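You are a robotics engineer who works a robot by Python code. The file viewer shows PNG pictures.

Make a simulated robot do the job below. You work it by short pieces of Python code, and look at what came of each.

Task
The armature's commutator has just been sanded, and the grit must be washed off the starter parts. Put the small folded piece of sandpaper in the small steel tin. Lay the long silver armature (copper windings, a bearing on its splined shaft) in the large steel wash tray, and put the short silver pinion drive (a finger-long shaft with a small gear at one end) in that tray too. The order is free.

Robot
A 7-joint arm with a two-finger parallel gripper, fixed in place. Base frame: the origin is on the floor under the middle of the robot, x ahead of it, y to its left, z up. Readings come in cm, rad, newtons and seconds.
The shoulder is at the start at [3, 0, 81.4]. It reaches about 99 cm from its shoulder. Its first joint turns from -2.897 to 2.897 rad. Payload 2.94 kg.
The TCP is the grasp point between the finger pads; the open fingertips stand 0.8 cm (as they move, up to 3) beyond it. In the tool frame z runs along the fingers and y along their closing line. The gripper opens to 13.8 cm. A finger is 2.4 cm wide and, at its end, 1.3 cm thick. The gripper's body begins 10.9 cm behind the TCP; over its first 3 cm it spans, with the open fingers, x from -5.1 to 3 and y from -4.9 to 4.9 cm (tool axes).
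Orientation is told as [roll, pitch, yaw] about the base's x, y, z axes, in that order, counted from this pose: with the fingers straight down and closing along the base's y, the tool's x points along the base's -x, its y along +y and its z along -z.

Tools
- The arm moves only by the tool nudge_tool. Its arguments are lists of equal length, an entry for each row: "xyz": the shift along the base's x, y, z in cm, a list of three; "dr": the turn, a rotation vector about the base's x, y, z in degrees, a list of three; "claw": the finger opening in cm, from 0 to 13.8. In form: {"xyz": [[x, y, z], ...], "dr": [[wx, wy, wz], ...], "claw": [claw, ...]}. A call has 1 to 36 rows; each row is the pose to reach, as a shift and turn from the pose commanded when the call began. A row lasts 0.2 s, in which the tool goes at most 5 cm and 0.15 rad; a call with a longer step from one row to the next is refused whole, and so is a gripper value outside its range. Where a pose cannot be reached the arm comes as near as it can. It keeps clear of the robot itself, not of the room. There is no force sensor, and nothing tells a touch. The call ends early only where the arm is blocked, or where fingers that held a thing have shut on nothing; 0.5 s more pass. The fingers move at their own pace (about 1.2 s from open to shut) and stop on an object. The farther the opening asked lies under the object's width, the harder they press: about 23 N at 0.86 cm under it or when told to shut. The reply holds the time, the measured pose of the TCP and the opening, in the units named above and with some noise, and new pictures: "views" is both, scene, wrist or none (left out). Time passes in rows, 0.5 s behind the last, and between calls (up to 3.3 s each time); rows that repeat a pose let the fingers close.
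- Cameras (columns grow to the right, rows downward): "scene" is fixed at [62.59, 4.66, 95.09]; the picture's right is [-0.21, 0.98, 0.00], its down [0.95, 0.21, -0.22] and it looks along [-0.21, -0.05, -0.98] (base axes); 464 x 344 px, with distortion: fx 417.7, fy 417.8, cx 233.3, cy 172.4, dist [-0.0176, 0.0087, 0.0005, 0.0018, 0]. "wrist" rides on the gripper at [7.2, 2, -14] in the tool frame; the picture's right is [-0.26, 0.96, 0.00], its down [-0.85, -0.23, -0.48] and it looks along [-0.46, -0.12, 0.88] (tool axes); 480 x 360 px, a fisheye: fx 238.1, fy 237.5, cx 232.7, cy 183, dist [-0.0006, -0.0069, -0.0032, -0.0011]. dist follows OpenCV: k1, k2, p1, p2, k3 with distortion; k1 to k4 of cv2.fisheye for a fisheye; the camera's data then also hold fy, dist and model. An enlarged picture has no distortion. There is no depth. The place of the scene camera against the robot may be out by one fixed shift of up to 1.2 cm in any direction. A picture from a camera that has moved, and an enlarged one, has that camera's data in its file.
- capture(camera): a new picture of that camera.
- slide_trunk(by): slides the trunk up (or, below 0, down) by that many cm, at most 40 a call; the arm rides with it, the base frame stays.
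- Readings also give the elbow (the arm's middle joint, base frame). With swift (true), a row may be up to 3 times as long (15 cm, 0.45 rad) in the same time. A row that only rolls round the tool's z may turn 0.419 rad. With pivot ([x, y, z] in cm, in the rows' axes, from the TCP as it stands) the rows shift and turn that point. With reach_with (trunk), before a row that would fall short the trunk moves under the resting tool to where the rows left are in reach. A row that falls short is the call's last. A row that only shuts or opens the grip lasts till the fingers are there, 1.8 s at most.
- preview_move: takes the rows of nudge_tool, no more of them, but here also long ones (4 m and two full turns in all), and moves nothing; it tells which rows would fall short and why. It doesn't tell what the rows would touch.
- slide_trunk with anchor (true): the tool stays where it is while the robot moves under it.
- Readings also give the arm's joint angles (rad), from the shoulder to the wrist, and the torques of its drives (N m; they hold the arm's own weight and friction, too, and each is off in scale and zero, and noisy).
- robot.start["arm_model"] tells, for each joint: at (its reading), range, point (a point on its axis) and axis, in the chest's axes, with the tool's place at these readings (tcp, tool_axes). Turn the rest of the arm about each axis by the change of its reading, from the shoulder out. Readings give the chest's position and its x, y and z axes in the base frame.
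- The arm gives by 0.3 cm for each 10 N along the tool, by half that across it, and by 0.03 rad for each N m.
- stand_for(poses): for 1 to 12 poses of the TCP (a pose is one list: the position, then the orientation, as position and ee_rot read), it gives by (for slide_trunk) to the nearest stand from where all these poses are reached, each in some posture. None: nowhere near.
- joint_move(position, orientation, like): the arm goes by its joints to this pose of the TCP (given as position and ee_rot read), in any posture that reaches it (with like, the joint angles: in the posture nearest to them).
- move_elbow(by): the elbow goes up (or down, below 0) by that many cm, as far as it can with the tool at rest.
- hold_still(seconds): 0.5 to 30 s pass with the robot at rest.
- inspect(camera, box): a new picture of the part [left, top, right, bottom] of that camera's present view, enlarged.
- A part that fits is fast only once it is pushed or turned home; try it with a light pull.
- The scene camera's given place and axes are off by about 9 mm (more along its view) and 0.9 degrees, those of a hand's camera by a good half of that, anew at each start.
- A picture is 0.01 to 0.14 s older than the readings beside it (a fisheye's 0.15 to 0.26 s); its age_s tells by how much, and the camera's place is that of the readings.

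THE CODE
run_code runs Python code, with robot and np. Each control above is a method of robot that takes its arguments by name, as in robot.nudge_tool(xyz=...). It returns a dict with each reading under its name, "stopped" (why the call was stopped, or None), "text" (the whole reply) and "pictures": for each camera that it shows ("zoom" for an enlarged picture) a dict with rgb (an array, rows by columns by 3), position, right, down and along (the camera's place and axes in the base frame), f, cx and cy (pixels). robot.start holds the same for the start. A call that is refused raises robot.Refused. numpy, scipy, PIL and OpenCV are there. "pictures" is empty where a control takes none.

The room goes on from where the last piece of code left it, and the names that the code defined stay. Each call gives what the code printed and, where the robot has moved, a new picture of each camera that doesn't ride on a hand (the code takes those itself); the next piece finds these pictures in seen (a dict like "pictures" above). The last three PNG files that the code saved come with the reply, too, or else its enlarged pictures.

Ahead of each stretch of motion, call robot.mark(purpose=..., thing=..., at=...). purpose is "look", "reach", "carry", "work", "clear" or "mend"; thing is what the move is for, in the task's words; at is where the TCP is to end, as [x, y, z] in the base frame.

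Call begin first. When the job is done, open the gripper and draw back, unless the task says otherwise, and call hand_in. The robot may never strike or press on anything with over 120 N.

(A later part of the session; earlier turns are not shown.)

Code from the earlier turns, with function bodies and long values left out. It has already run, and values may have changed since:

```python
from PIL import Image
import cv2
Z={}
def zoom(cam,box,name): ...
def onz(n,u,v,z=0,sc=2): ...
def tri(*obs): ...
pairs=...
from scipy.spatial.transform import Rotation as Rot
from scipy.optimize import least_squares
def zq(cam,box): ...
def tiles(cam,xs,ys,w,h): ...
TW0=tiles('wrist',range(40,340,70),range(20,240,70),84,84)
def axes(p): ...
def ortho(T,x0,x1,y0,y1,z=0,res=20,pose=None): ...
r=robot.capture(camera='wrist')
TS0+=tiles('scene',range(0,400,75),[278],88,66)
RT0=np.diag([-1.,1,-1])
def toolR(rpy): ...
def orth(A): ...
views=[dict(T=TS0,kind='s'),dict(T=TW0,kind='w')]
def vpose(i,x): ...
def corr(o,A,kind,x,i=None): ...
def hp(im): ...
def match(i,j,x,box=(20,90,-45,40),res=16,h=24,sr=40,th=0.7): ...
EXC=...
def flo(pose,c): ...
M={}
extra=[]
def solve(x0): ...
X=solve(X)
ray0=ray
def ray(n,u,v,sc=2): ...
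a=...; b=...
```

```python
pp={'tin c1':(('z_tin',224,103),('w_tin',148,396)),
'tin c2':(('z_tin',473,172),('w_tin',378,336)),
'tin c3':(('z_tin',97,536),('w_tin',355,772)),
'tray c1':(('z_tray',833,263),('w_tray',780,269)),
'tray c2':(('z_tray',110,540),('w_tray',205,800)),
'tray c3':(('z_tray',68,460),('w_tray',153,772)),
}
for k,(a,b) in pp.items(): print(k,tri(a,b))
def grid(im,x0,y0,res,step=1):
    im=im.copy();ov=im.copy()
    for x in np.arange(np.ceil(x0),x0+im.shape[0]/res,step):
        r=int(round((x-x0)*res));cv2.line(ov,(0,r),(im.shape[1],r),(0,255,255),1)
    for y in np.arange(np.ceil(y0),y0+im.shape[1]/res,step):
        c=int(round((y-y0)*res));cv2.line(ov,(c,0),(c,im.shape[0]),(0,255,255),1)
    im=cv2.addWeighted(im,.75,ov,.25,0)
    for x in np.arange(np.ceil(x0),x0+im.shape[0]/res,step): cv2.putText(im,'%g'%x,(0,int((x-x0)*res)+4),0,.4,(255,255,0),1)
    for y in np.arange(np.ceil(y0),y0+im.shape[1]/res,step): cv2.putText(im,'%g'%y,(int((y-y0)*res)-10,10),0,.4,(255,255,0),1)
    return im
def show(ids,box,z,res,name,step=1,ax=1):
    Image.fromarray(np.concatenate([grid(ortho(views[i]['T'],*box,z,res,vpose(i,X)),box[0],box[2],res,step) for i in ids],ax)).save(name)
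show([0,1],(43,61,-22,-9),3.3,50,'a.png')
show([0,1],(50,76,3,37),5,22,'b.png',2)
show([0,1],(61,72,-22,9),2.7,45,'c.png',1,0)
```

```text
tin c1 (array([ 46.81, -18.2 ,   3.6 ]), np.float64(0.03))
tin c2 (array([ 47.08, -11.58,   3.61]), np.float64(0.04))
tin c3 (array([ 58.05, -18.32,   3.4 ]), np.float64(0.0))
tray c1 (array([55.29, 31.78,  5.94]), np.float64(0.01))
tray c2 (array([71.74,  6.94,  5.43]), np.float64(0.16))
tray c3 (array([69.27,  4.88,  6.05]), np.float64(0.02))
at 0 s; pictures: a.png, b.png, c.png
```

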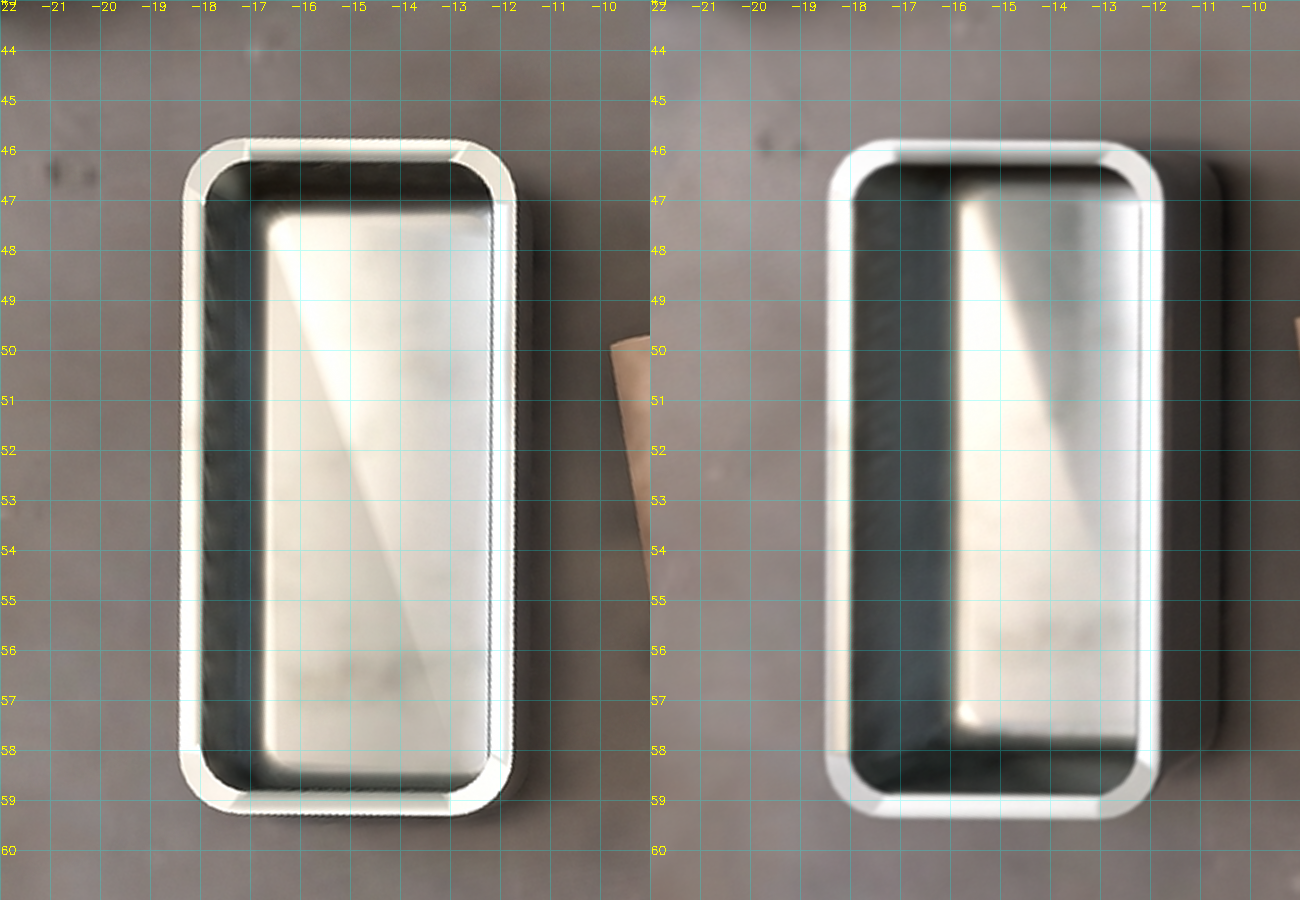

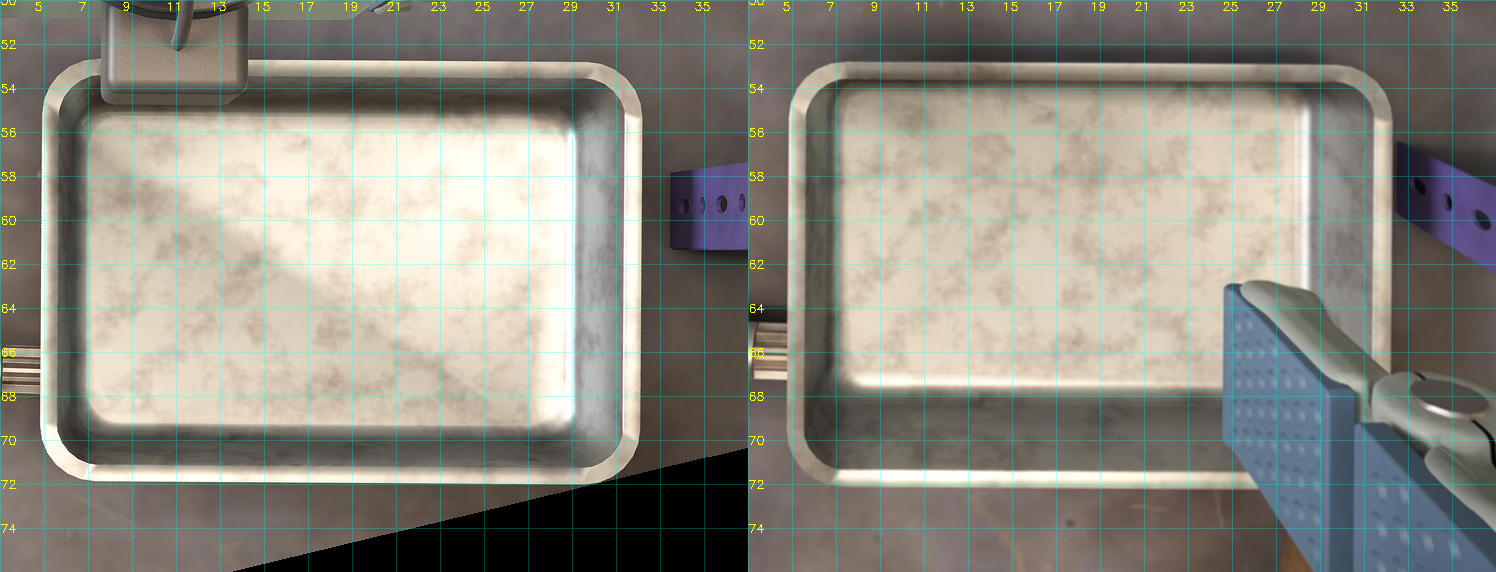

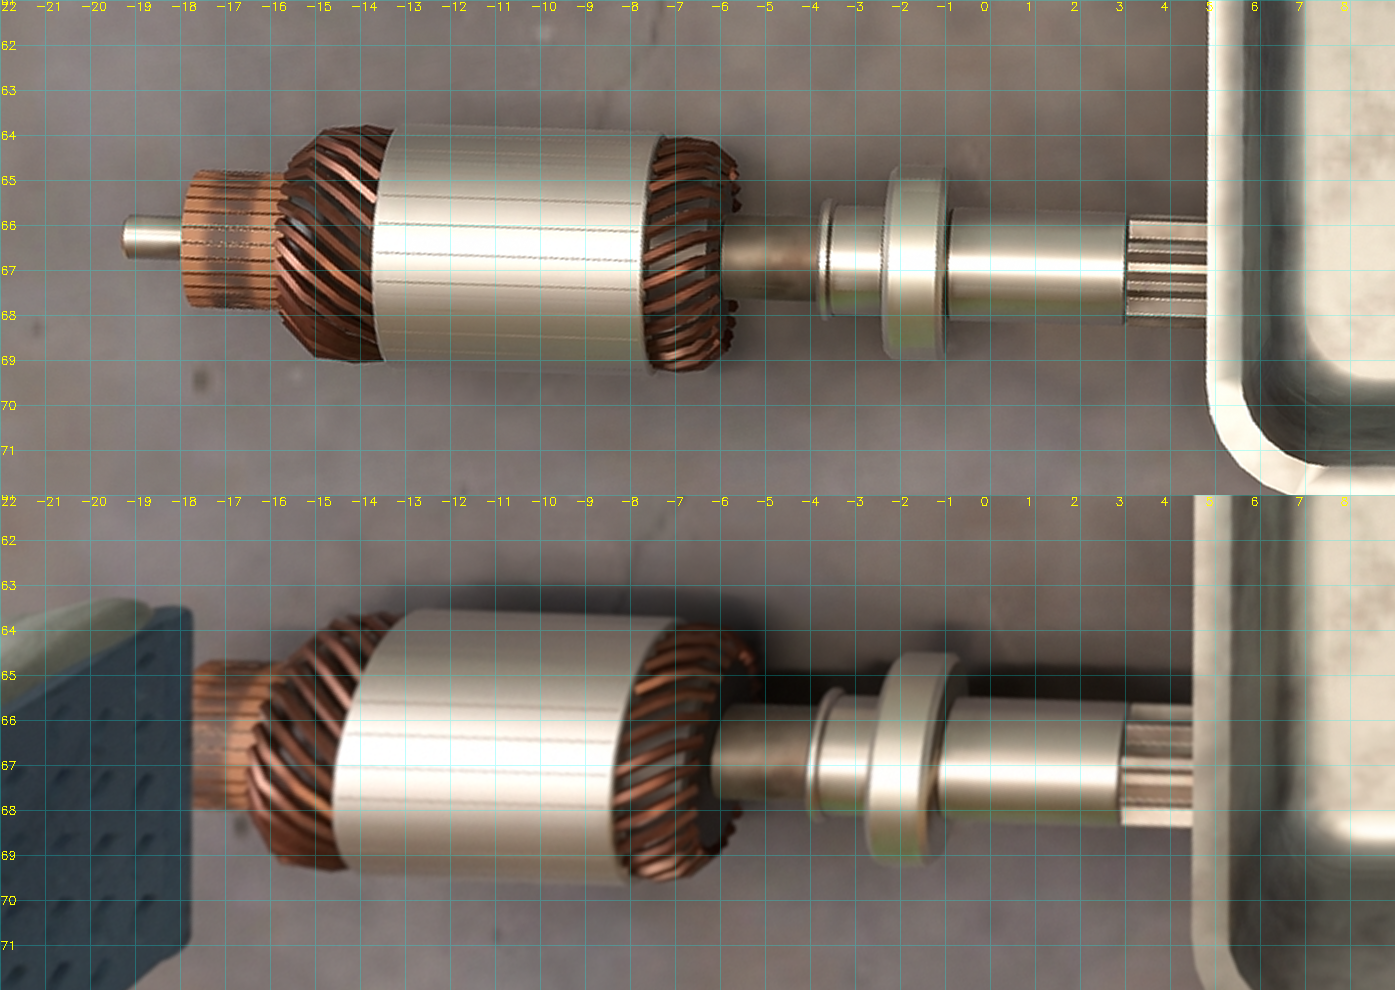

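```python
zoom('wrist',[60,170,170,290],'fL');zoom('wrist',[320,120,440,240],'fR')
show([0,1],(35,46,-33,-18),2.0,45,'c.png',1,1)
```

```text
fL (480, 480, 3) {'position': array([45.86,  9.88, 48.19]), 'right': array([0.26, 0.96, 0.  ]), 'down': array([ 0.85, -0.23,  0.48]), 'along': array([ 0.46, -0.12, -0.88]), 'f': 671.6, 'cx': 661.0, 'cy': 57.1, 'age_s': 0.203}
fR (480, 480, 3) {'position': array([45.86,  9.88, 48.19]), 'right': array([0.26, 0.96, 0.  ]), 'down': array([ 0.85, -0.23,  0.48]), 'along': array([ 0.46, -0.12, -0.88]), 'f': 554.9, 'cx': -213.3, 'cy': 250.7, 'age_s': 0.203}
at 0 s; pictures: fL.png, fR.png, c.png
```

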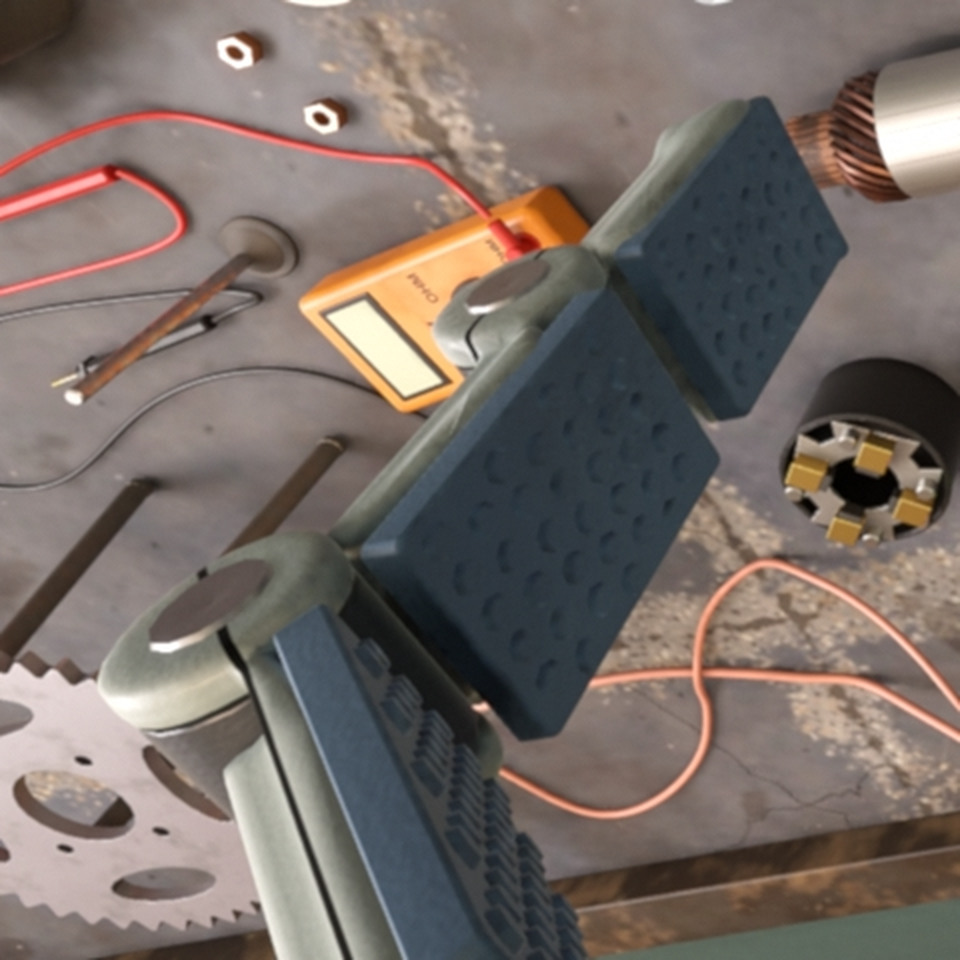

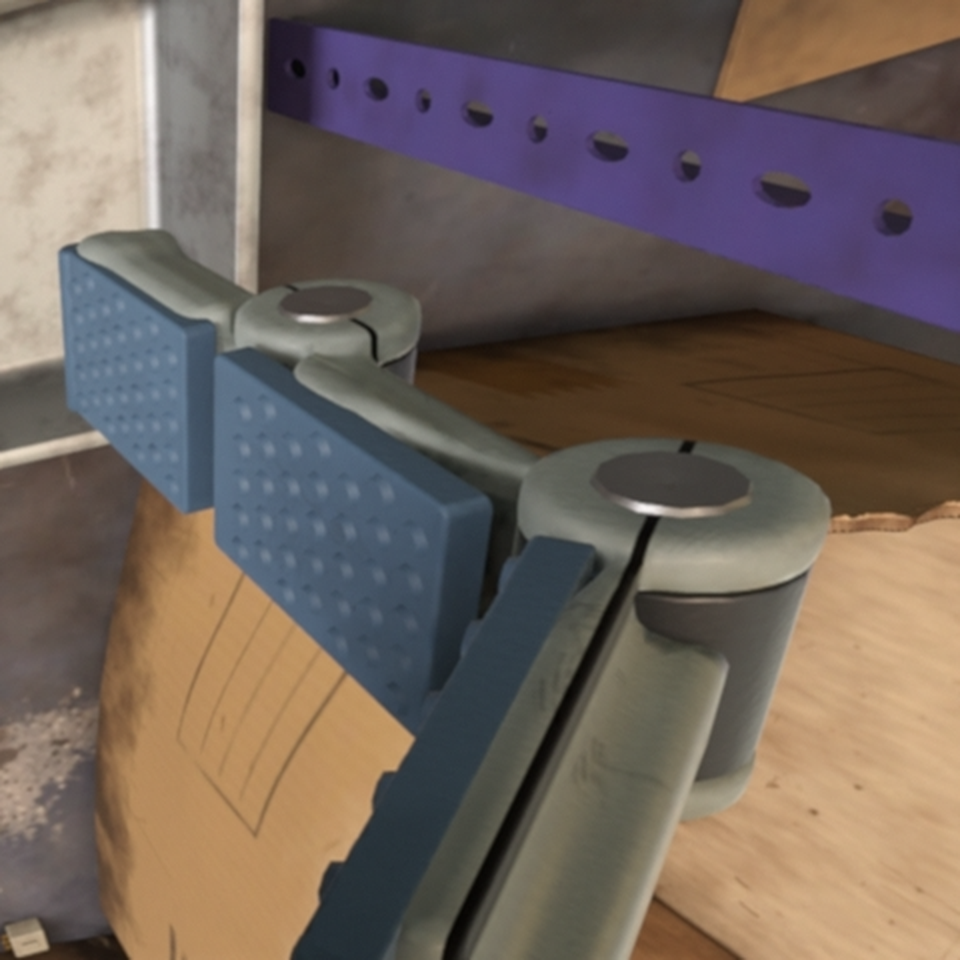

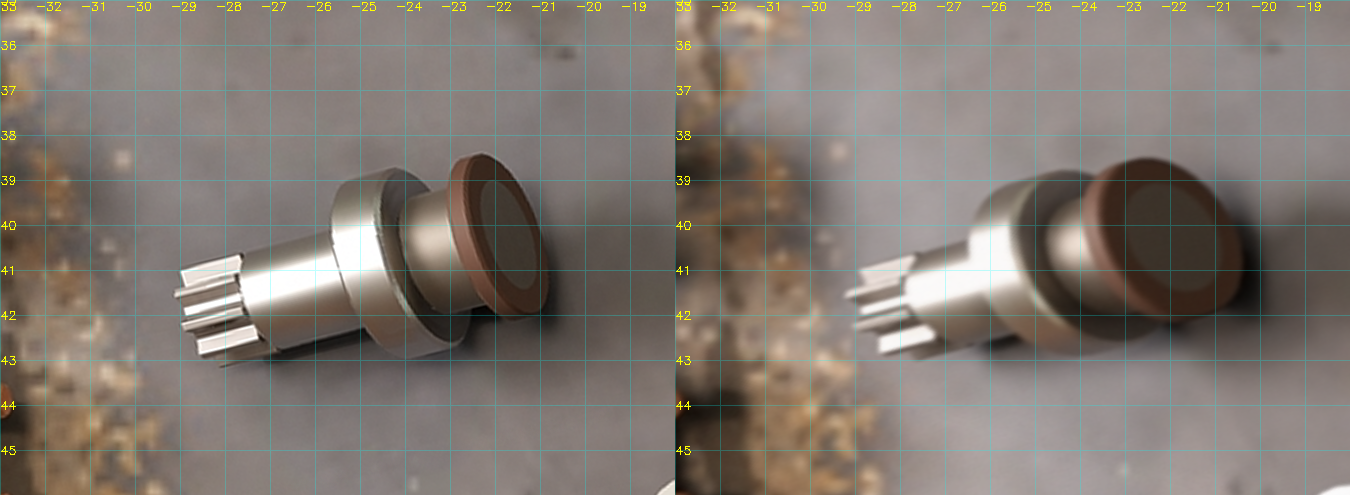

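```python
P0=np.array([53.09,7.77,34.22]);R0=toolR([0,0.001,-0.002])
def tool_y(n,u,v,y,P,R,rf=None):
    o,d=(rf or ray)(n,u,v); o=R.T@(o-P); d=R.T@d; return o+d*(y-o[1])/d[1]
for rf in (ray0,ray):
    for n,u,v,y in [('fL',768,97,-6.9),('fL',849,250,-6.9),('fL',640,250,-6.9),('fL',746,416,-6.9),('fL',392,548,-6.9),('fL',556,736,-6.9),('fR',60,250,6.9),('fR',67,407,6.9),('fR',187,324,6.9),('fR',184,511,6.9),('fR',447,508,6.9)]:
        print(n,tool_y(n,u,v,y,P0,R0,rf))
    print()
def smooth(s): return s*s*(3-2*s)
CMD=dict(p=np.array([53.1,7.79,34.19]),R=Rot.from_euler('xyz',[0,0,0]),w=13.8)
def rows_from(ps,Rs,ws):
    return dict(xyz=[(np.array(p)-CMD['p']).round(3).tolist() for p in ps],dr=[np.degrees((R*CMD['R'].inv()).as_rotvec()).round(3).tolist() for R in Rs],claw=[round(float(w),2) for w in ws])
def bez(C,s):
    C=[np.array(c,float) for c in C]
    while len(C)>1: C=[a+(b-a)*s for a,b in zip(C,C[1:])]
    return C[0]
def path(ctrl,R1,w1,n,rs=(0,1),wsp=(0,.7)):
    C=[CMD['p']]+list(ctrl); ss=np.linspace(0,1,400); pts=np.array([bez(C,s) for s in ss]); L=np.r_[0,np.cumsum(np.linalg.norm(np.diff(pts,axis=0),axis=1))]
    rv=(R1*CMD['R'].inv()).as_rotvec(); ps=[];Rs=[];ws=[]
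    for k in range(1,n+1):
        t=k/n; ps.append(bez(C,np.interp(smooth(t)*L[-1],L,ss)))
        Rs.append(Rot.from_rotvec(rv*smooth(np.clip((t-rs[0])/(rs[1]-rs[0]),0,1)))*CMD['R'])
        ws.append(w1 if wsp is None else CMD['w']+(w1-CMD['w'])*np.clip((t-wsp[0])/(wsp[1]-wsp[0]),0,1))
    return ps,Rs,ws
def go(ps,Rs,ws,**k):
    global LAST
    r=robot.nudge_tool(**rows_from(ps,Rs,ws),**k); CMD.update(p=np.array(ps[-1],float),R=Rs[-1],w=ws[-1]); LAST=r; print(r['stopped'],r['text']); return r
def yaw(a): return Rot.from_euler('z',a,degrees=True)
pl=path([[63,-5,32],[66.6,-8.7,24],[66.6,-8.7,13]],yaw(88.2),9,17)
print(robot.preview_move(**rows_from(*pl))['text'])
print(robot.preview_move(**rows_from([[66.6,-8.7,13],[66.6,-8.7,3.5],[66.6,-11,14],[61,17,14],[61,17,4],[61,17,14],[41,-24,14],[41,-24,3],[41,-24,14],[58,25,14],[58,25,4],[52,-8,12],[52,-8,2.5],[52,-15,10],[52,-15,4]],[yaw(a) for a in (88,88,88,60,60,60,103,103,103,90,90,99,99)]+[Rot.from_euler('x',-25,degrees=True)*yaw(90)]*2,[9]*15))['text'])
```

```text
fL [ 1.3  -6.9   1.36]
fL [-1.16 -6.9   1.36]
fL [ 1.39 -6.9  -2.25]
fL [-1.  -6.9 -2.2]
fL [ 1.48 -6.9  -6.44]
fL [-0.88 -6.9  -6.39]
fR [ 2.    6.9  -0.46]
fR [-0.23  6.9  -0.37]
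fR [ 2.19  6.9  -3.69]
fR [-0.01  6.9  -3.6 ]
fR [ 2.16  6.9  -7.34]

fL [ 1.38 -6.9   0.63]
fL [-1.01 -6.9   0.6 ]
fL [ 1.45 -6.9  -2.85]
fL [-0.87 -6.9  -2.83]
fL [ 1.53 -6.9  -6.93]
fL [-0.78 -6.9  -6.89]
fR [ 1.59  6.9  -0.09]
fR [-0.77  6.9   0.06]
fR [ 1.83  6.9  -3.53]
fR [-0.49  6.9  -3.4 ]
fR [ 1.84  6.9  -7.37]

would fall short: row 12, 13, 14, 15, 16, 17 (row 12: the arm is stretched; short by 1.0 cm and 0.035 rad; no clear posture reaches the last pose from here; with reach_with the robot looks for a place from which the rows are in reach)
would fall short: row 1, 2, 3, 4, 5, 6, 10, 11, 12, 13, 14, 15 (row 1: joint 2 at its end (1 is at the shoulder); short by 6.0 cm and 0.297 rad; no clear posture reaches the last pose from here; with reach_with the robot looks for a place from which the rows are in reach)
at 0 s; pictures: scene
```

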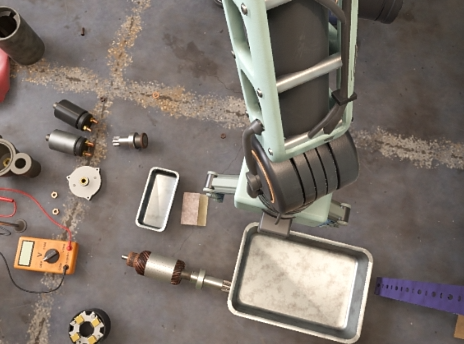

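```python
def lean(az,t): # fingers lean outward toward azimuth az by t degrees
    a=np.radians(az); return Rot.from_rotvec(np.radians(t)*np.array([np.sin(a),-np.cos(a),0]))
def tz(R): return R.apply([0,0,-1])
def wd(p,R,sh=78.05): return np.linalg.norm(np.array(p)-27.2*tz(R)-[2.94,-.05,sh])
def sf(p,R):
    r=robot.stand_for(poses=[list(map(float,p))+R.as_euler('xyz').tolist()]); return r['text']
C=np.array([66.57,-8.7,2.65])
for t in (15,20,23,26,30,35,40):
    for b in (1.0,2.0):
        R=lean(-8,t)*yaw(88.2); p=C-b*tz(R); print(t,b,p,round(wd(p,R),2),sf(p,R))
for z in (22,21,20,19,18,17,16): 
    p=[66.6,-8.7,z];R=yaw(88);print(z,round(wd(p,R),2),round(wd(p,R,81.45),2),sf(p,R))
```

```text
15 1.0 [66.31 -8.66  3.62] 74.56 by: None
15 2.0 [66.06 -8.63  4.58] 73.74 by: None
20 1.0 [66.23 -8.65  3.59] 73.27 by: None
20 2.0 [65.89 -8.6   4.53] 72.39 by: None
23 1.0 [66.18 -8.65  3.57] 72.62 by: None
23 2.0 [65.8  -8.59  4.49] 71.71 by: None
26 1.0 [66.14 -8.64  3.55] 72.07 by: None
26 2.0 [65.7  -8.58  4.45] 71.13 by: None
30 1.0 [66.07 -8.63  3.52] 71.49 by: None
30 2.0 [65.58 -8.56  4.38] 70.52 by: None
35 1.0 [66.   -8.62  3.47] 71.02 by: None
35 2.0 [65.43 -8.54  4.29] 70.02 by: None
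40 1.0 [65.93 -8.61  3.42] 70.84 by: None
40 2.0 [65.3  -8.52  4.18] 69.84 by: None
22 70.43 71.89 by: None
21 70.84 72.34 by: None
20 71.27 72.8 by: None
19 71.71 73.28 by: None
18 72.16 73.77 by: None
17 72.62 74.26 by: None
16 73.09 74.77 by: None
at 0 s; pictures: scene
```

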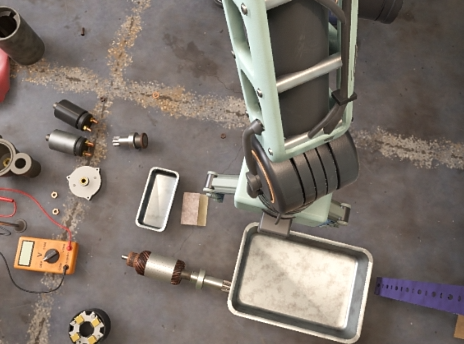

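```python
AM=robot.start['arm_model']; Q0=np.array(AM['at']); QR=np.array(AM['range']); PT=np.array(AM['point']); AX=np.array(AM['axis']); AX/=np.linalg.norm(AX,axis=1)[:,None]
def fk(q,ch=78.05,all=False):
    R=np.eye(3);t=np.zeros(3);pts=[]
    for i in range(7):
        pts.append(R@PT[i]+t+[-.06,-.05,ch])
        Ri=Rot.from_rotvec(AX[i]*(q[i]-Q0[i])).as_matrix(); t=t+R@(PT[i]-Ri@PT[i]); R=R@Ri
    p=R@np.array(AM['tcp'])+t+[-.06,-.05,ch]
    return (p,Rot.from_matrix(R),np.array(pts)) if all else (p,Rot.from_matrix(R))
def marg(p,R,ch=78.05):
    w=np.array(p)-27.2*tz(R)-[2.94,-.05,ch]; r=np.hypot(w[0],w[1]); return 35.16-np.hypot(r-30.19,w[2]+19.91)
for name,p,R in [('sand',[52,-8,2.6],yaw(99)),('pin',[41,-24,3],yaw(103)),('tin',[52.5,-15,4],yaw(90)),('tray',[58,14,6],lean(14,25)*yaw(100)),('trayc',[62,18,6],lean(17,30)*yaw(107))]:
    print(name,round(marg(p,R),2),sf(p,R))
for x in (58,60,61,62,63,64,65,66):
    p=[x,-8.5,4.4];R=lean(-8,30)*yaw(88);print(x,round(marg(p,R),2),sf(p,R), '|',robot.preview_move(**rows_from([p],[R],[8]))['text'])
for z in (30,28,26,24,23):
    p=[66.6,-8.7,z];R=yaw(88);print(z,round(marg(p,R),2),sf(p,R))
```

```text
sand 0.75 by: None
pin 3.55 by: None
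tin 0.65 by: None
tray 3.78 by: None
trayc 1.4 by: None
58 2.71 by: None | would fall short: row 1 (row 1: joint 2 at its end (1 is at the shoulder); short by 0.7 cm and 0.035 rad; no clear posture reaches the last pose from here; with reach_with the robot looks for a place from which the rows are in reach)
60 1.93 by: None | would fall short: row 1 (row 1: joint 2 at its end (1 is at the shoulder); short by 1.7 cm and 0.087 rad; no clear posture reaches the last pose from here; with reach_with the robot looks for a place from which the rows are in reach)
61 1.51 by: None | would fall short: row 1 (row 1: joint 2 at its end (1 is at the shoulder); short by 1.8 cm and 0.087 rad; no clear posture reaches the last pose from here; with reach_with the robot looks for a place from which the rows are in reach)
62 1.06 by: None | would fall short: row 1 (row 1: joint 2 at its end (1 is at the shoulder); short by 2.8 cm and 0.122 rad; no clear posture reaches the last pose from here; with reach_with the robot looks for a place from which the rows are in reach)
63 0.59 by: None | would fall short: row 1 (row 1: joint 2 at its end (1 is at the shoulder); short by 2.9 cm and 0.14 rad; no clear posture reaches the last pose from here; with reach_with the robot looks for a place from which the rows are in reach)
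64 0.09 by: None | would fall short: row 1 (row 1: joint 2 at its end (1 is at the shoulder); short by 3.8 cm and 0.157 rad; no clear posture reaches the last pose from here; with reach_with the robot looks for a place from which the rows are in reach)
65 -0.42 by: None | would fall short: row 1 (row 1: joint 2 at its end (1 is at the shoulder); short by 4.0 cm and 0.175 rad; no clear posture reaches the last pose from here; with reach_with the robot looks for a place from which the rows are in reach)
66 -0.96 by: None | would fall short: row 1 (row 1: joint 2 at its end (1 is at the shoulder); short by 4.2 cm and 0.175 rad; no clear posture reaches the last pose from here; with reach_with the robot looks for a place from which the rows are in reach)
30 1.09 by: None
28 0.98 by: None
26 0.75 by: None
24 0.41 by: None
23 0.19 by: None
at 0 s; pictures: scene
```

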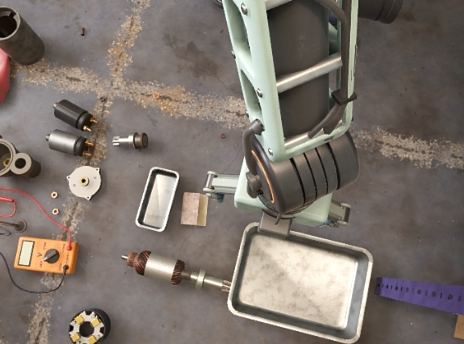

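```python
print(robot.stand_for(poses=[[53.1,7.79,34.19,0,0,0]]))
for p,R in [([41,-24,z],yaw(a)) for z in (30,15,8,5,3) for a in (0,103)]+[([52,-8,z],yaw(99)) for z in (15,10,8,6,5,4,3,2.5)]+[([66.6,-8.7,z],yaw(88)) for z in (45,35,30,28,26,24,22)]:
    print(p,R.as_euler('xyz'),round(marg(p,R,81.45),2),round(marg(p,R),2),sf(p,R),'|',robot.preview_move(**rows_from([p],[R],[8]))['text'])
```

```text
{'stopped': None, 'text': 'by: 0.0', 'by': 0.0, 'pictures': {}}
[41, -24, 30] [0. 0. 0.] 19.76 20.35 by: 0.0 | every row is in reach
[41, -24, 30] [0.  0.  1.8] 19.76 20.35 by: 0.0 | every row is in reach
[41, -24, 15] [0. 0. 0.] 10.82 13.42 by: 0.0 | every row is in reach
[41, -24, 15] [0.  0.  1.8] 10.82 13.42 by: 0.0 | every row is in reach
[41, -24, 8] [0. 0. 0.] 4.96 7.87 by: 0.0 | every row is in reach
[41, -24, 8] [0.  0.  1.8] 4.96 7.87 by: 0.0 | every row is in reach
[41, -24, 5] [0. 0. 0.] 2.31 5.31 by: 0.0 | every row is in reach
[41, -24, 5] [0.  0.  1.8] 2.31 5.31 by: 0.0 | every row is in reach
[41, -24, 3] [0. 0. 0.] 0.51 3.55 by: None | every row is in reach
[41, -24, 3] [0.  0.  1.8] 0.51 3.55 by: None | every row is in reach
[52, -8, 15] [0.   0.   1.73] 7.69 9.97 by: 0.0 | every row is in reach
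[52, -8, 10] [0.   0.   1.73] 3.97 6.54 by: 0.0 | every row is in reach
[52, -8, 8] [0.   0.   1.73] 2.38 5.05 by: None | every row is in reach
[52, -8, 6] [0.   0.   1.73] 0.75 3.5 by: None | every row is in reach
[52, -8, 5] [0.   0.   1.73] -0.07 2.7 by: None | every row is in reach
[52, -8, 4] [0.   0.   1.73] -0.91 1.9 by: None | would fall short: row 1 (row 1: joint 2 at its end (1 is at the shoulder); short by 1.4 cm and 0.07 rad; no clear posture reaches the last pose from here; it does with the tool turned by [0.087, -0.524, 0.0] rad about the base axes; with reach_with the robot looks for a place from which the rows are in reach)
[52, -8, 3] [0.   0.   1.73] -1.76 1.08 by: None | would fall short: row 1 (row 1: joint 2 at its end (1 is at the shoulder); short by 2.4 cm and 0.122 rad; no clear posture reaches the last pose from here; with reach_with the robot looks for a place from which the rows are in reach)
[52, -8, 2.5] [0.   0.   1.73] -2.18 0.67 by: None | would fall short: row 1 (row 1: joint 2 at its end (1 is at the shoulder); short by 2.7 cm and 0.14 rad; no clear posture reaches the last pose from here; with reach_with the robot looks for a place from which the rows are in reach)
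[66.6, -8.7, 45] [0.   0.   1.54] -0.52 -1.68 by: 0.0 | every row is in reach
[66.6, -8.7, 35] [0.   0.   1.54] 1.1 0.86 by: 0.0 | every row is in reach
[66.6, -8.7, 30] [0.   0.   1.54] 0.83 1.09 by: None | every row is in reach
[66.6, -8.7, 28] [0.   0.   1.54] 0.52 0.98 by: None | every row is in reach
[66.6, -8.7, 26] [0.   0.   1.54] 0.1 0.75 by: None | every row is in reach
[66.6, -8.7, 24] [0.   0.   1.54] -0.43 0.41 by: None | every row is in reach
[66.6, -8.7, 22] [0.   0.   1.54] -1.06 -0.05 by: None | would fall short: row 1 (row 1: the arm is stretched; short by 0.6 cm and 0.035 rad; no clear posture reaches the last pose from here; it does with the tool turned by [-0.017, -0.262, 0.0] rad about the base axes; with reach_with the robot looks for a place from which the rows are in reach)
at 0 s; pictures: scene
```

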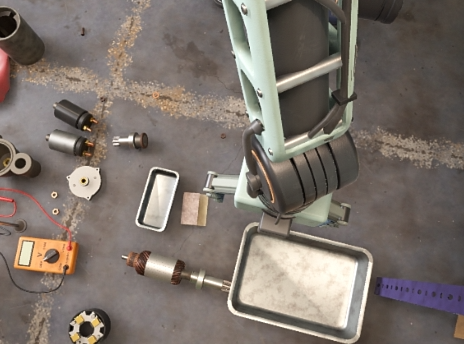

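```python
robot.mark(purpose='reach',thing='small folded piece of sandpaper',at=[52.65,-7.3,2.7])
r=robot.slide_trunk(by=-3.4); print(r['stopped'],r['text'])
```

```text
None t: 1.1
position: [53.08, 7.78, 30.78]
ee_rot: [0.0, 0.001, -0.002]
gripper_width: 13.81
joint angles: [0.072, 1.192, 0.298, 1.595, -0.665, 0.459, 0.654]
joint torques: [1.3, -18.13, 2.18, -1.0, -0.22, -0.17, 0.16]
elbow: [37.63, -1.66, 88.19]
trunk travel left (down, up): [0.0, 45.3]
chest position: [-0.01, 0.01, 77.99]
chest axes: [[1.0, 0.0, 0.0], [0.0, 1.0, 0.0], [0.0, 0.0, 1.0]]
at 1 s; pictures: scene
```

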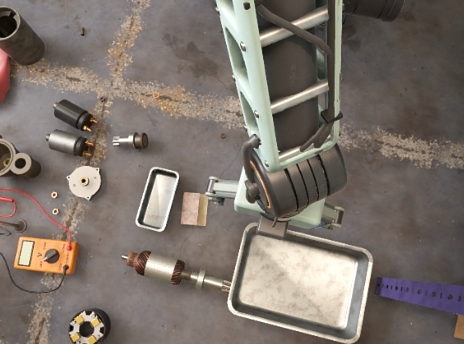

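```python
CMD['p']=np.array([53.1,7.79,30.79])
def pv(ps,Rs): 
    t=robot.preview_move(**rows_from(ps,Rs,[8]*len(ps)))['text']; return t.replace('; with reach_with the robot looks for a place from which the rows are in reach','').replace('(1 is at the shoulder)','').replace('would fall short:','')
Rx=lambda a:Rot.from_euler('x',a,degrees=True)
h=[52.6,-7.3,10]
print(pv([h,[52.6,-7.3,2.4]],[yaw(99.5)]*2))
for a in (0,15,20,25):
    for l in (0,8):
        R=lean(0,l)*Rx(-a)*yaw(90);p=[52.2,-14.2,4.0];print(a,l,round(marg(p,R),2),pv([h,p],[yaw(99),R]))
for t in (26,29,31.5,34):
    for b in (2.2,2.5,2.8,3.1):
        R=lean(-6,t)*yaw(88.2); p=C-b*tz(R); print(t,b,p,round(marg(p,R),2),pv([h,p-8*tz(R),p],[yaw(99),R,R]))
Image.fromarray(robot.capture(camera='wrist')['pictures']['wrist']['rgb']).save('w.png')
```

```text
every row is in reach
0 0 0.96 every row is in reach
0 8 2.85 every row is in reach
15 0 1.1 every row is in reach
15 8 2.82 every row is in reach
20 0 0.67 every row is in reach
20 8 2.3 every row is in reach
25 0 0.0 every row is in reach
25 8 1.53 every row is in reach
26 2.2 [65.61 -8.6   4.63] -0.78  row 3 (row 3: joint 2 at its end ; short by 0.9 cm and 0.0 rad; no clear posture reaches the last pose from here)
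26 2.5 [65.48 -8.59  4.9 ] -0.49  row 3 (row 3: joint 2 at its end ; short by 0.5 cm and 0.0 rad; no clear posture reaches the last pose from here)
26 2.8 [65.35 -8.57  5.17] -0.19 every row is in reach
26 3.1 [65.22 -8.56  5.44] 0.1 every row is in reach
29 2.2 [65.51 -8.59  4.57] -0.59  row 3 (row 3: joint 2 at its end ; short by 0.5 cm and 0.0 rad; no clear posture reaches the last pose from here)
29 2.5 [65.36 -8.57  4.84] -0.29 every row is in reach
29 2.8 [65.22 -8.56  5.1 ] 0.01 every row is in reach
29 3.1 [65.08 -8.54  5.36] 0.31 every row is in reach
31.5 2.2 [65.43 -8.58  4.53] -0.54  row 3 (row 3: joint 2 at its end ; short by 0.6 cm and 0.0 rad; no clear posture reaches the last pose from here)
31.5 2.5 [65.27 -8.56  4.78] -0.24 every row is in reach
31.5 2.8 [65.12 -8.55  5.04] 0.06 every row is in reach
31.5 3.1 [64.96 -8.53  5.29] 0.36 every row is in reach
34 2.2 [65.35 -8.57  4.47] -0.59  row 3 (row 3: joint 2 at its end ; short by 0.6 cm and 0.0 rad; no clear posture reaches the last pose from here)
34 2.5 [65.18 -8.55  4.72] -0.29 every row is in reach
34 2.8 [65.01 -8.54  4.97] 0.01 every row is in reach
34 3.1 [64.85 -8.52  5.22] 0.31 every row is in reach
at 1 s; pictures: scene, w.png
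```

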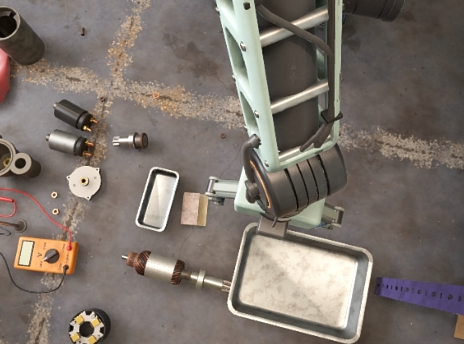

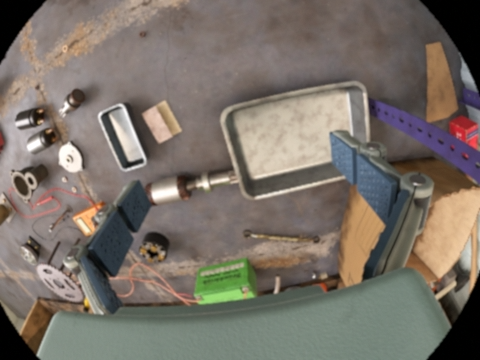

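```python
def addview(xs=range(40,400,70),ys=range(10,240,70)):
    views.append(dict(T=tiles('wrist',xs,ys,84,84),kind='w',P=np.array(LAST['position']),R=toolR(LAST['ee_rot']),w=LAST['gripper_width'])); return len(views)-1
LAST=r; addview()
pl=path([[52.8,-4,28],[52.65,-7.38,20],[52.65,-7.38,9]],yaw(99.7),8.8,18)
print(robot.preview_move(**rows_from(*pl))['text'])
r=go(*pl,views='wrist')
Image.fromarray(r['pictures']['wrist']['rgb']).resize((1440,1080),Image.LANCZOS).save('w.png')
i=addview()
X=np.r_[X,np.zeros(12)]
M[0,2]=match(0,2,X); M[0,3]=match(0,3,X); M[1,3]=match(1,3,X); X=solve(X)
```

```text
every row is in reach
None t: 4.9
position: [52.69, -7.51, 8.98]
ee_rot: [0.006, -0.003, 1.736]
gripper_width: 8.7
joint angles: [0.473, 1.854, 0.539, 1.011, -1.176, 0.565, -1.26]
joint torques: [1.52, -18.56, 3.37, 0.31, -0.24, -0.22, 0.16]
elbow: [33.67, -13.89, 64.94]
joints allow a turn about the tool's z of: [5.411, -1.745]
trunk travel left (down, up): [0.0, 45.3]
chest position: [-0.01, 0.01, 77.99]
chest axes: [[1.0, 0.0, 0.0], [0.0, 1.0, 0.0], [0.0, 0.0, 1.0]]
(0, 1) 285 median 0.01
(0, 2) 298 median 0.011
(0, 3) 165 median 0.012
(1, 3) 219 median 0.017
scene [ 0.46 -0.22  1.68] [0.39 0.71 1.17] wrist [ 0.12  0.5  -0.23] [ 0.35  0.5  -0.17] sd [0.08 0.04 0.09] [0.05 0.14 0.25]
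at 5 s; pictures: scene, w.png
```

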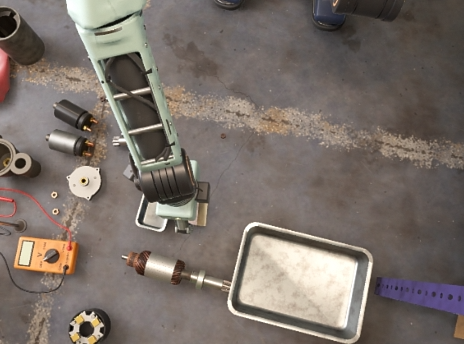

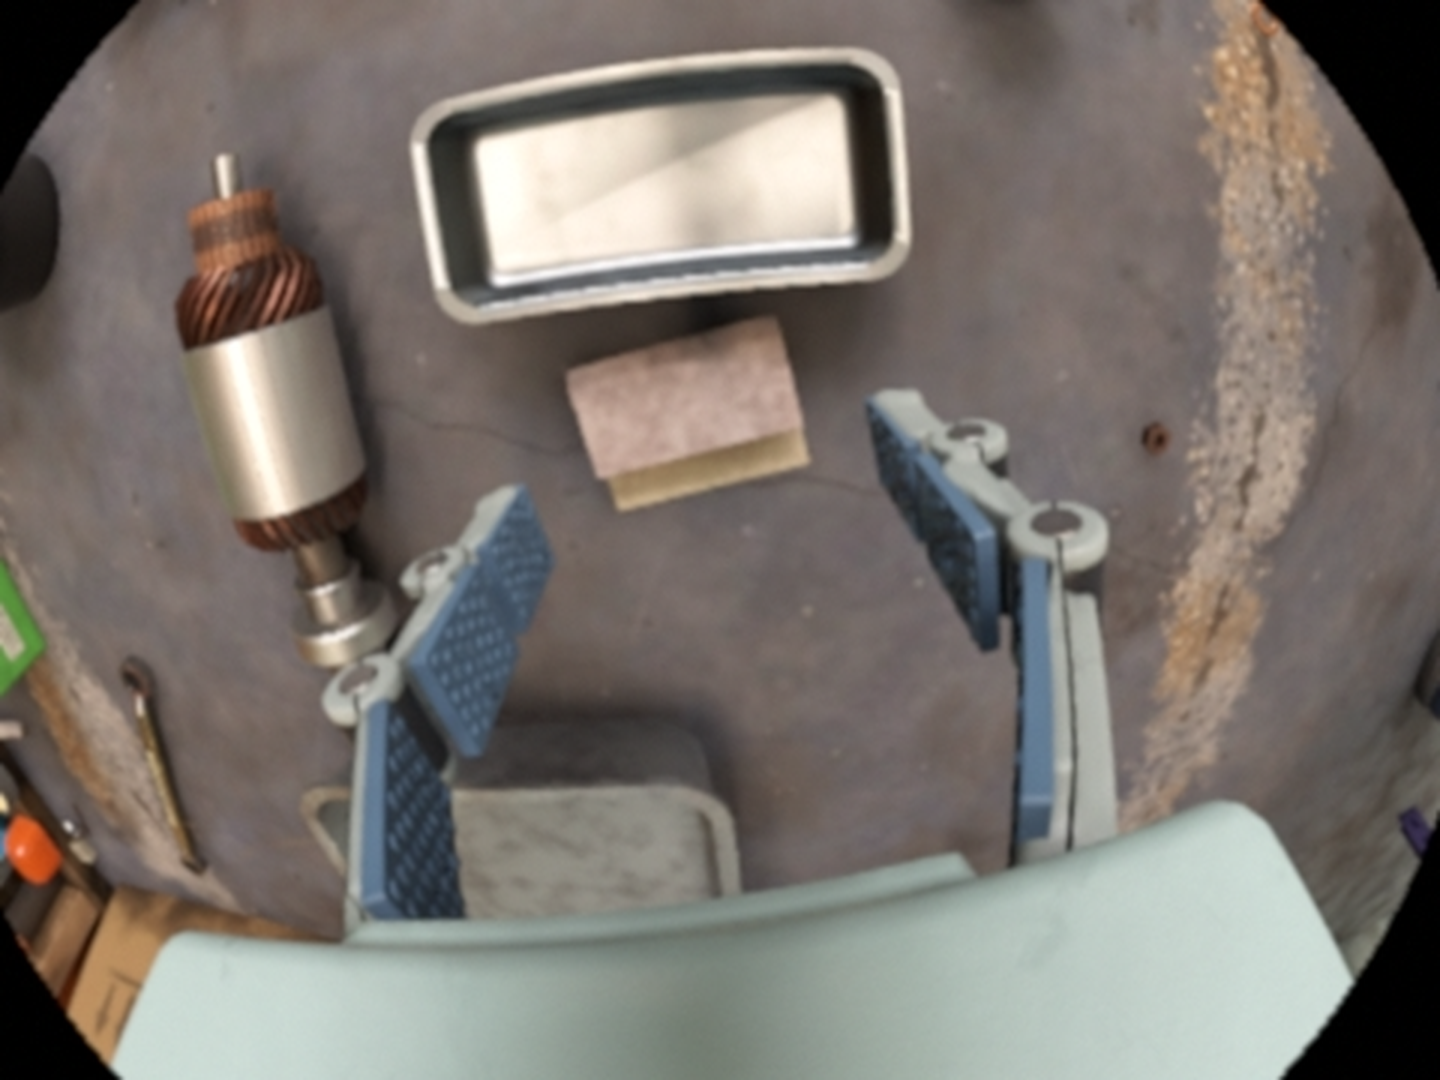

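```python
zoom('wrist',[125,150,205,260],'gL');zoom('wrist',[270,120,350,225],'gR')
show([3,0],(44,61,-20,-2),0.8,42,'c.png',1,1)
for k,(a,b) in pairs.items(): print(k,tri(a,b))
for n,u,v,y in [('fL',768,97,-6.9),('fL',849,250,-6.9),('fL',640,250,-6.9),('fL',746,416,-6.9),('fL',392,548,-6.9),('fL',556,736,-6.9),('fR',60,250,6.9),('fR',67,407,6.9),('fR',187,324,6.9),('fR',184,511,6.9),('fR',447,508,6.9)]:
    print(n,tool_y(n,u,v,y,P0,R0))
```

```text
gL (480, 480, 3) {'position': array([ 51.9 , -14.84,  22.92]), 'right': array([-0.99,  0.1 ,  0.  ]), 'down': array([0.09, 0.87, 0.48]), 'along': array([ 0.04,  0.47, -0.88]), 'f': 935.8, 'cx': 531.5, 'cy': 140.5, 'age_s': 0.212}
gR (480, 480, 3) {'position': array([ 51.9 , -14.84,  22.92]), 'right': array([-0.99,  0.1 ,  0.  ]), 'down': array([0.09, 0.87, 0.48]), 'along': array([ 0.04,  0.47, -0.88]), 'f': 974.7, 'cx': -106.3, 'cy': 289.7, 'age_s': 0.212}
sand fold near (array([ 49.86, -10.2 ,   0.61]), np.float64(0.03))
sand fold far (array([56.81, -8.99,  0.77]), np.float64(0.03))
flap near (array([49.26, -6.6 ,  1.3 ]), np.float64(0.02))
flap far (array([56.21, -5.42,  1.34]), np.float64(0.0))
base far (array([55.94, -3.58,  0.12]), np.float64(0.01))
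base near (array([48.94, -4.77,  0.  ]), np.float64(0.04))
speck1 (array([60.14, -3.86,  0.01]), np.float64(0.0))
speck2 (array([ 62.04, -10.33,  -0.09]), np.float64(0.01))
speck3 (array([ 35.9 , -21.  ,   0.01]), np.float64(0.01))
speck4 (array([ 38.29, -31.14,  -0.09]), np.float64(0.01))
pin end (array([ 40.63, -21.57,   2.54]), np.float64(0.02))
speck5 (array([51.38, -2.3 , -0.07]), np.float64(0.01))
fL [ 1.08 -6.9   0.63]
fL [-1.34 -6.9   0.6 ]
fL [ 1.15 -6.9  -2.88]
fL [-1.2  -6.9  -2.86]
fL [ 1.23 -6.9  -7.  ]
fL [-1.11 -6.9  -6.96]
fR [ 1.47  6.9  -0.49]
fR [-0.84  6.9  -0.36]
fR [ 1.7   6.9  -3.87]
fR [-0.56  6.9  -3.75]
fR [ 1.72  6.9  -7.63]
at 5 s; pictures: gL.png, gR.png, c.png
```

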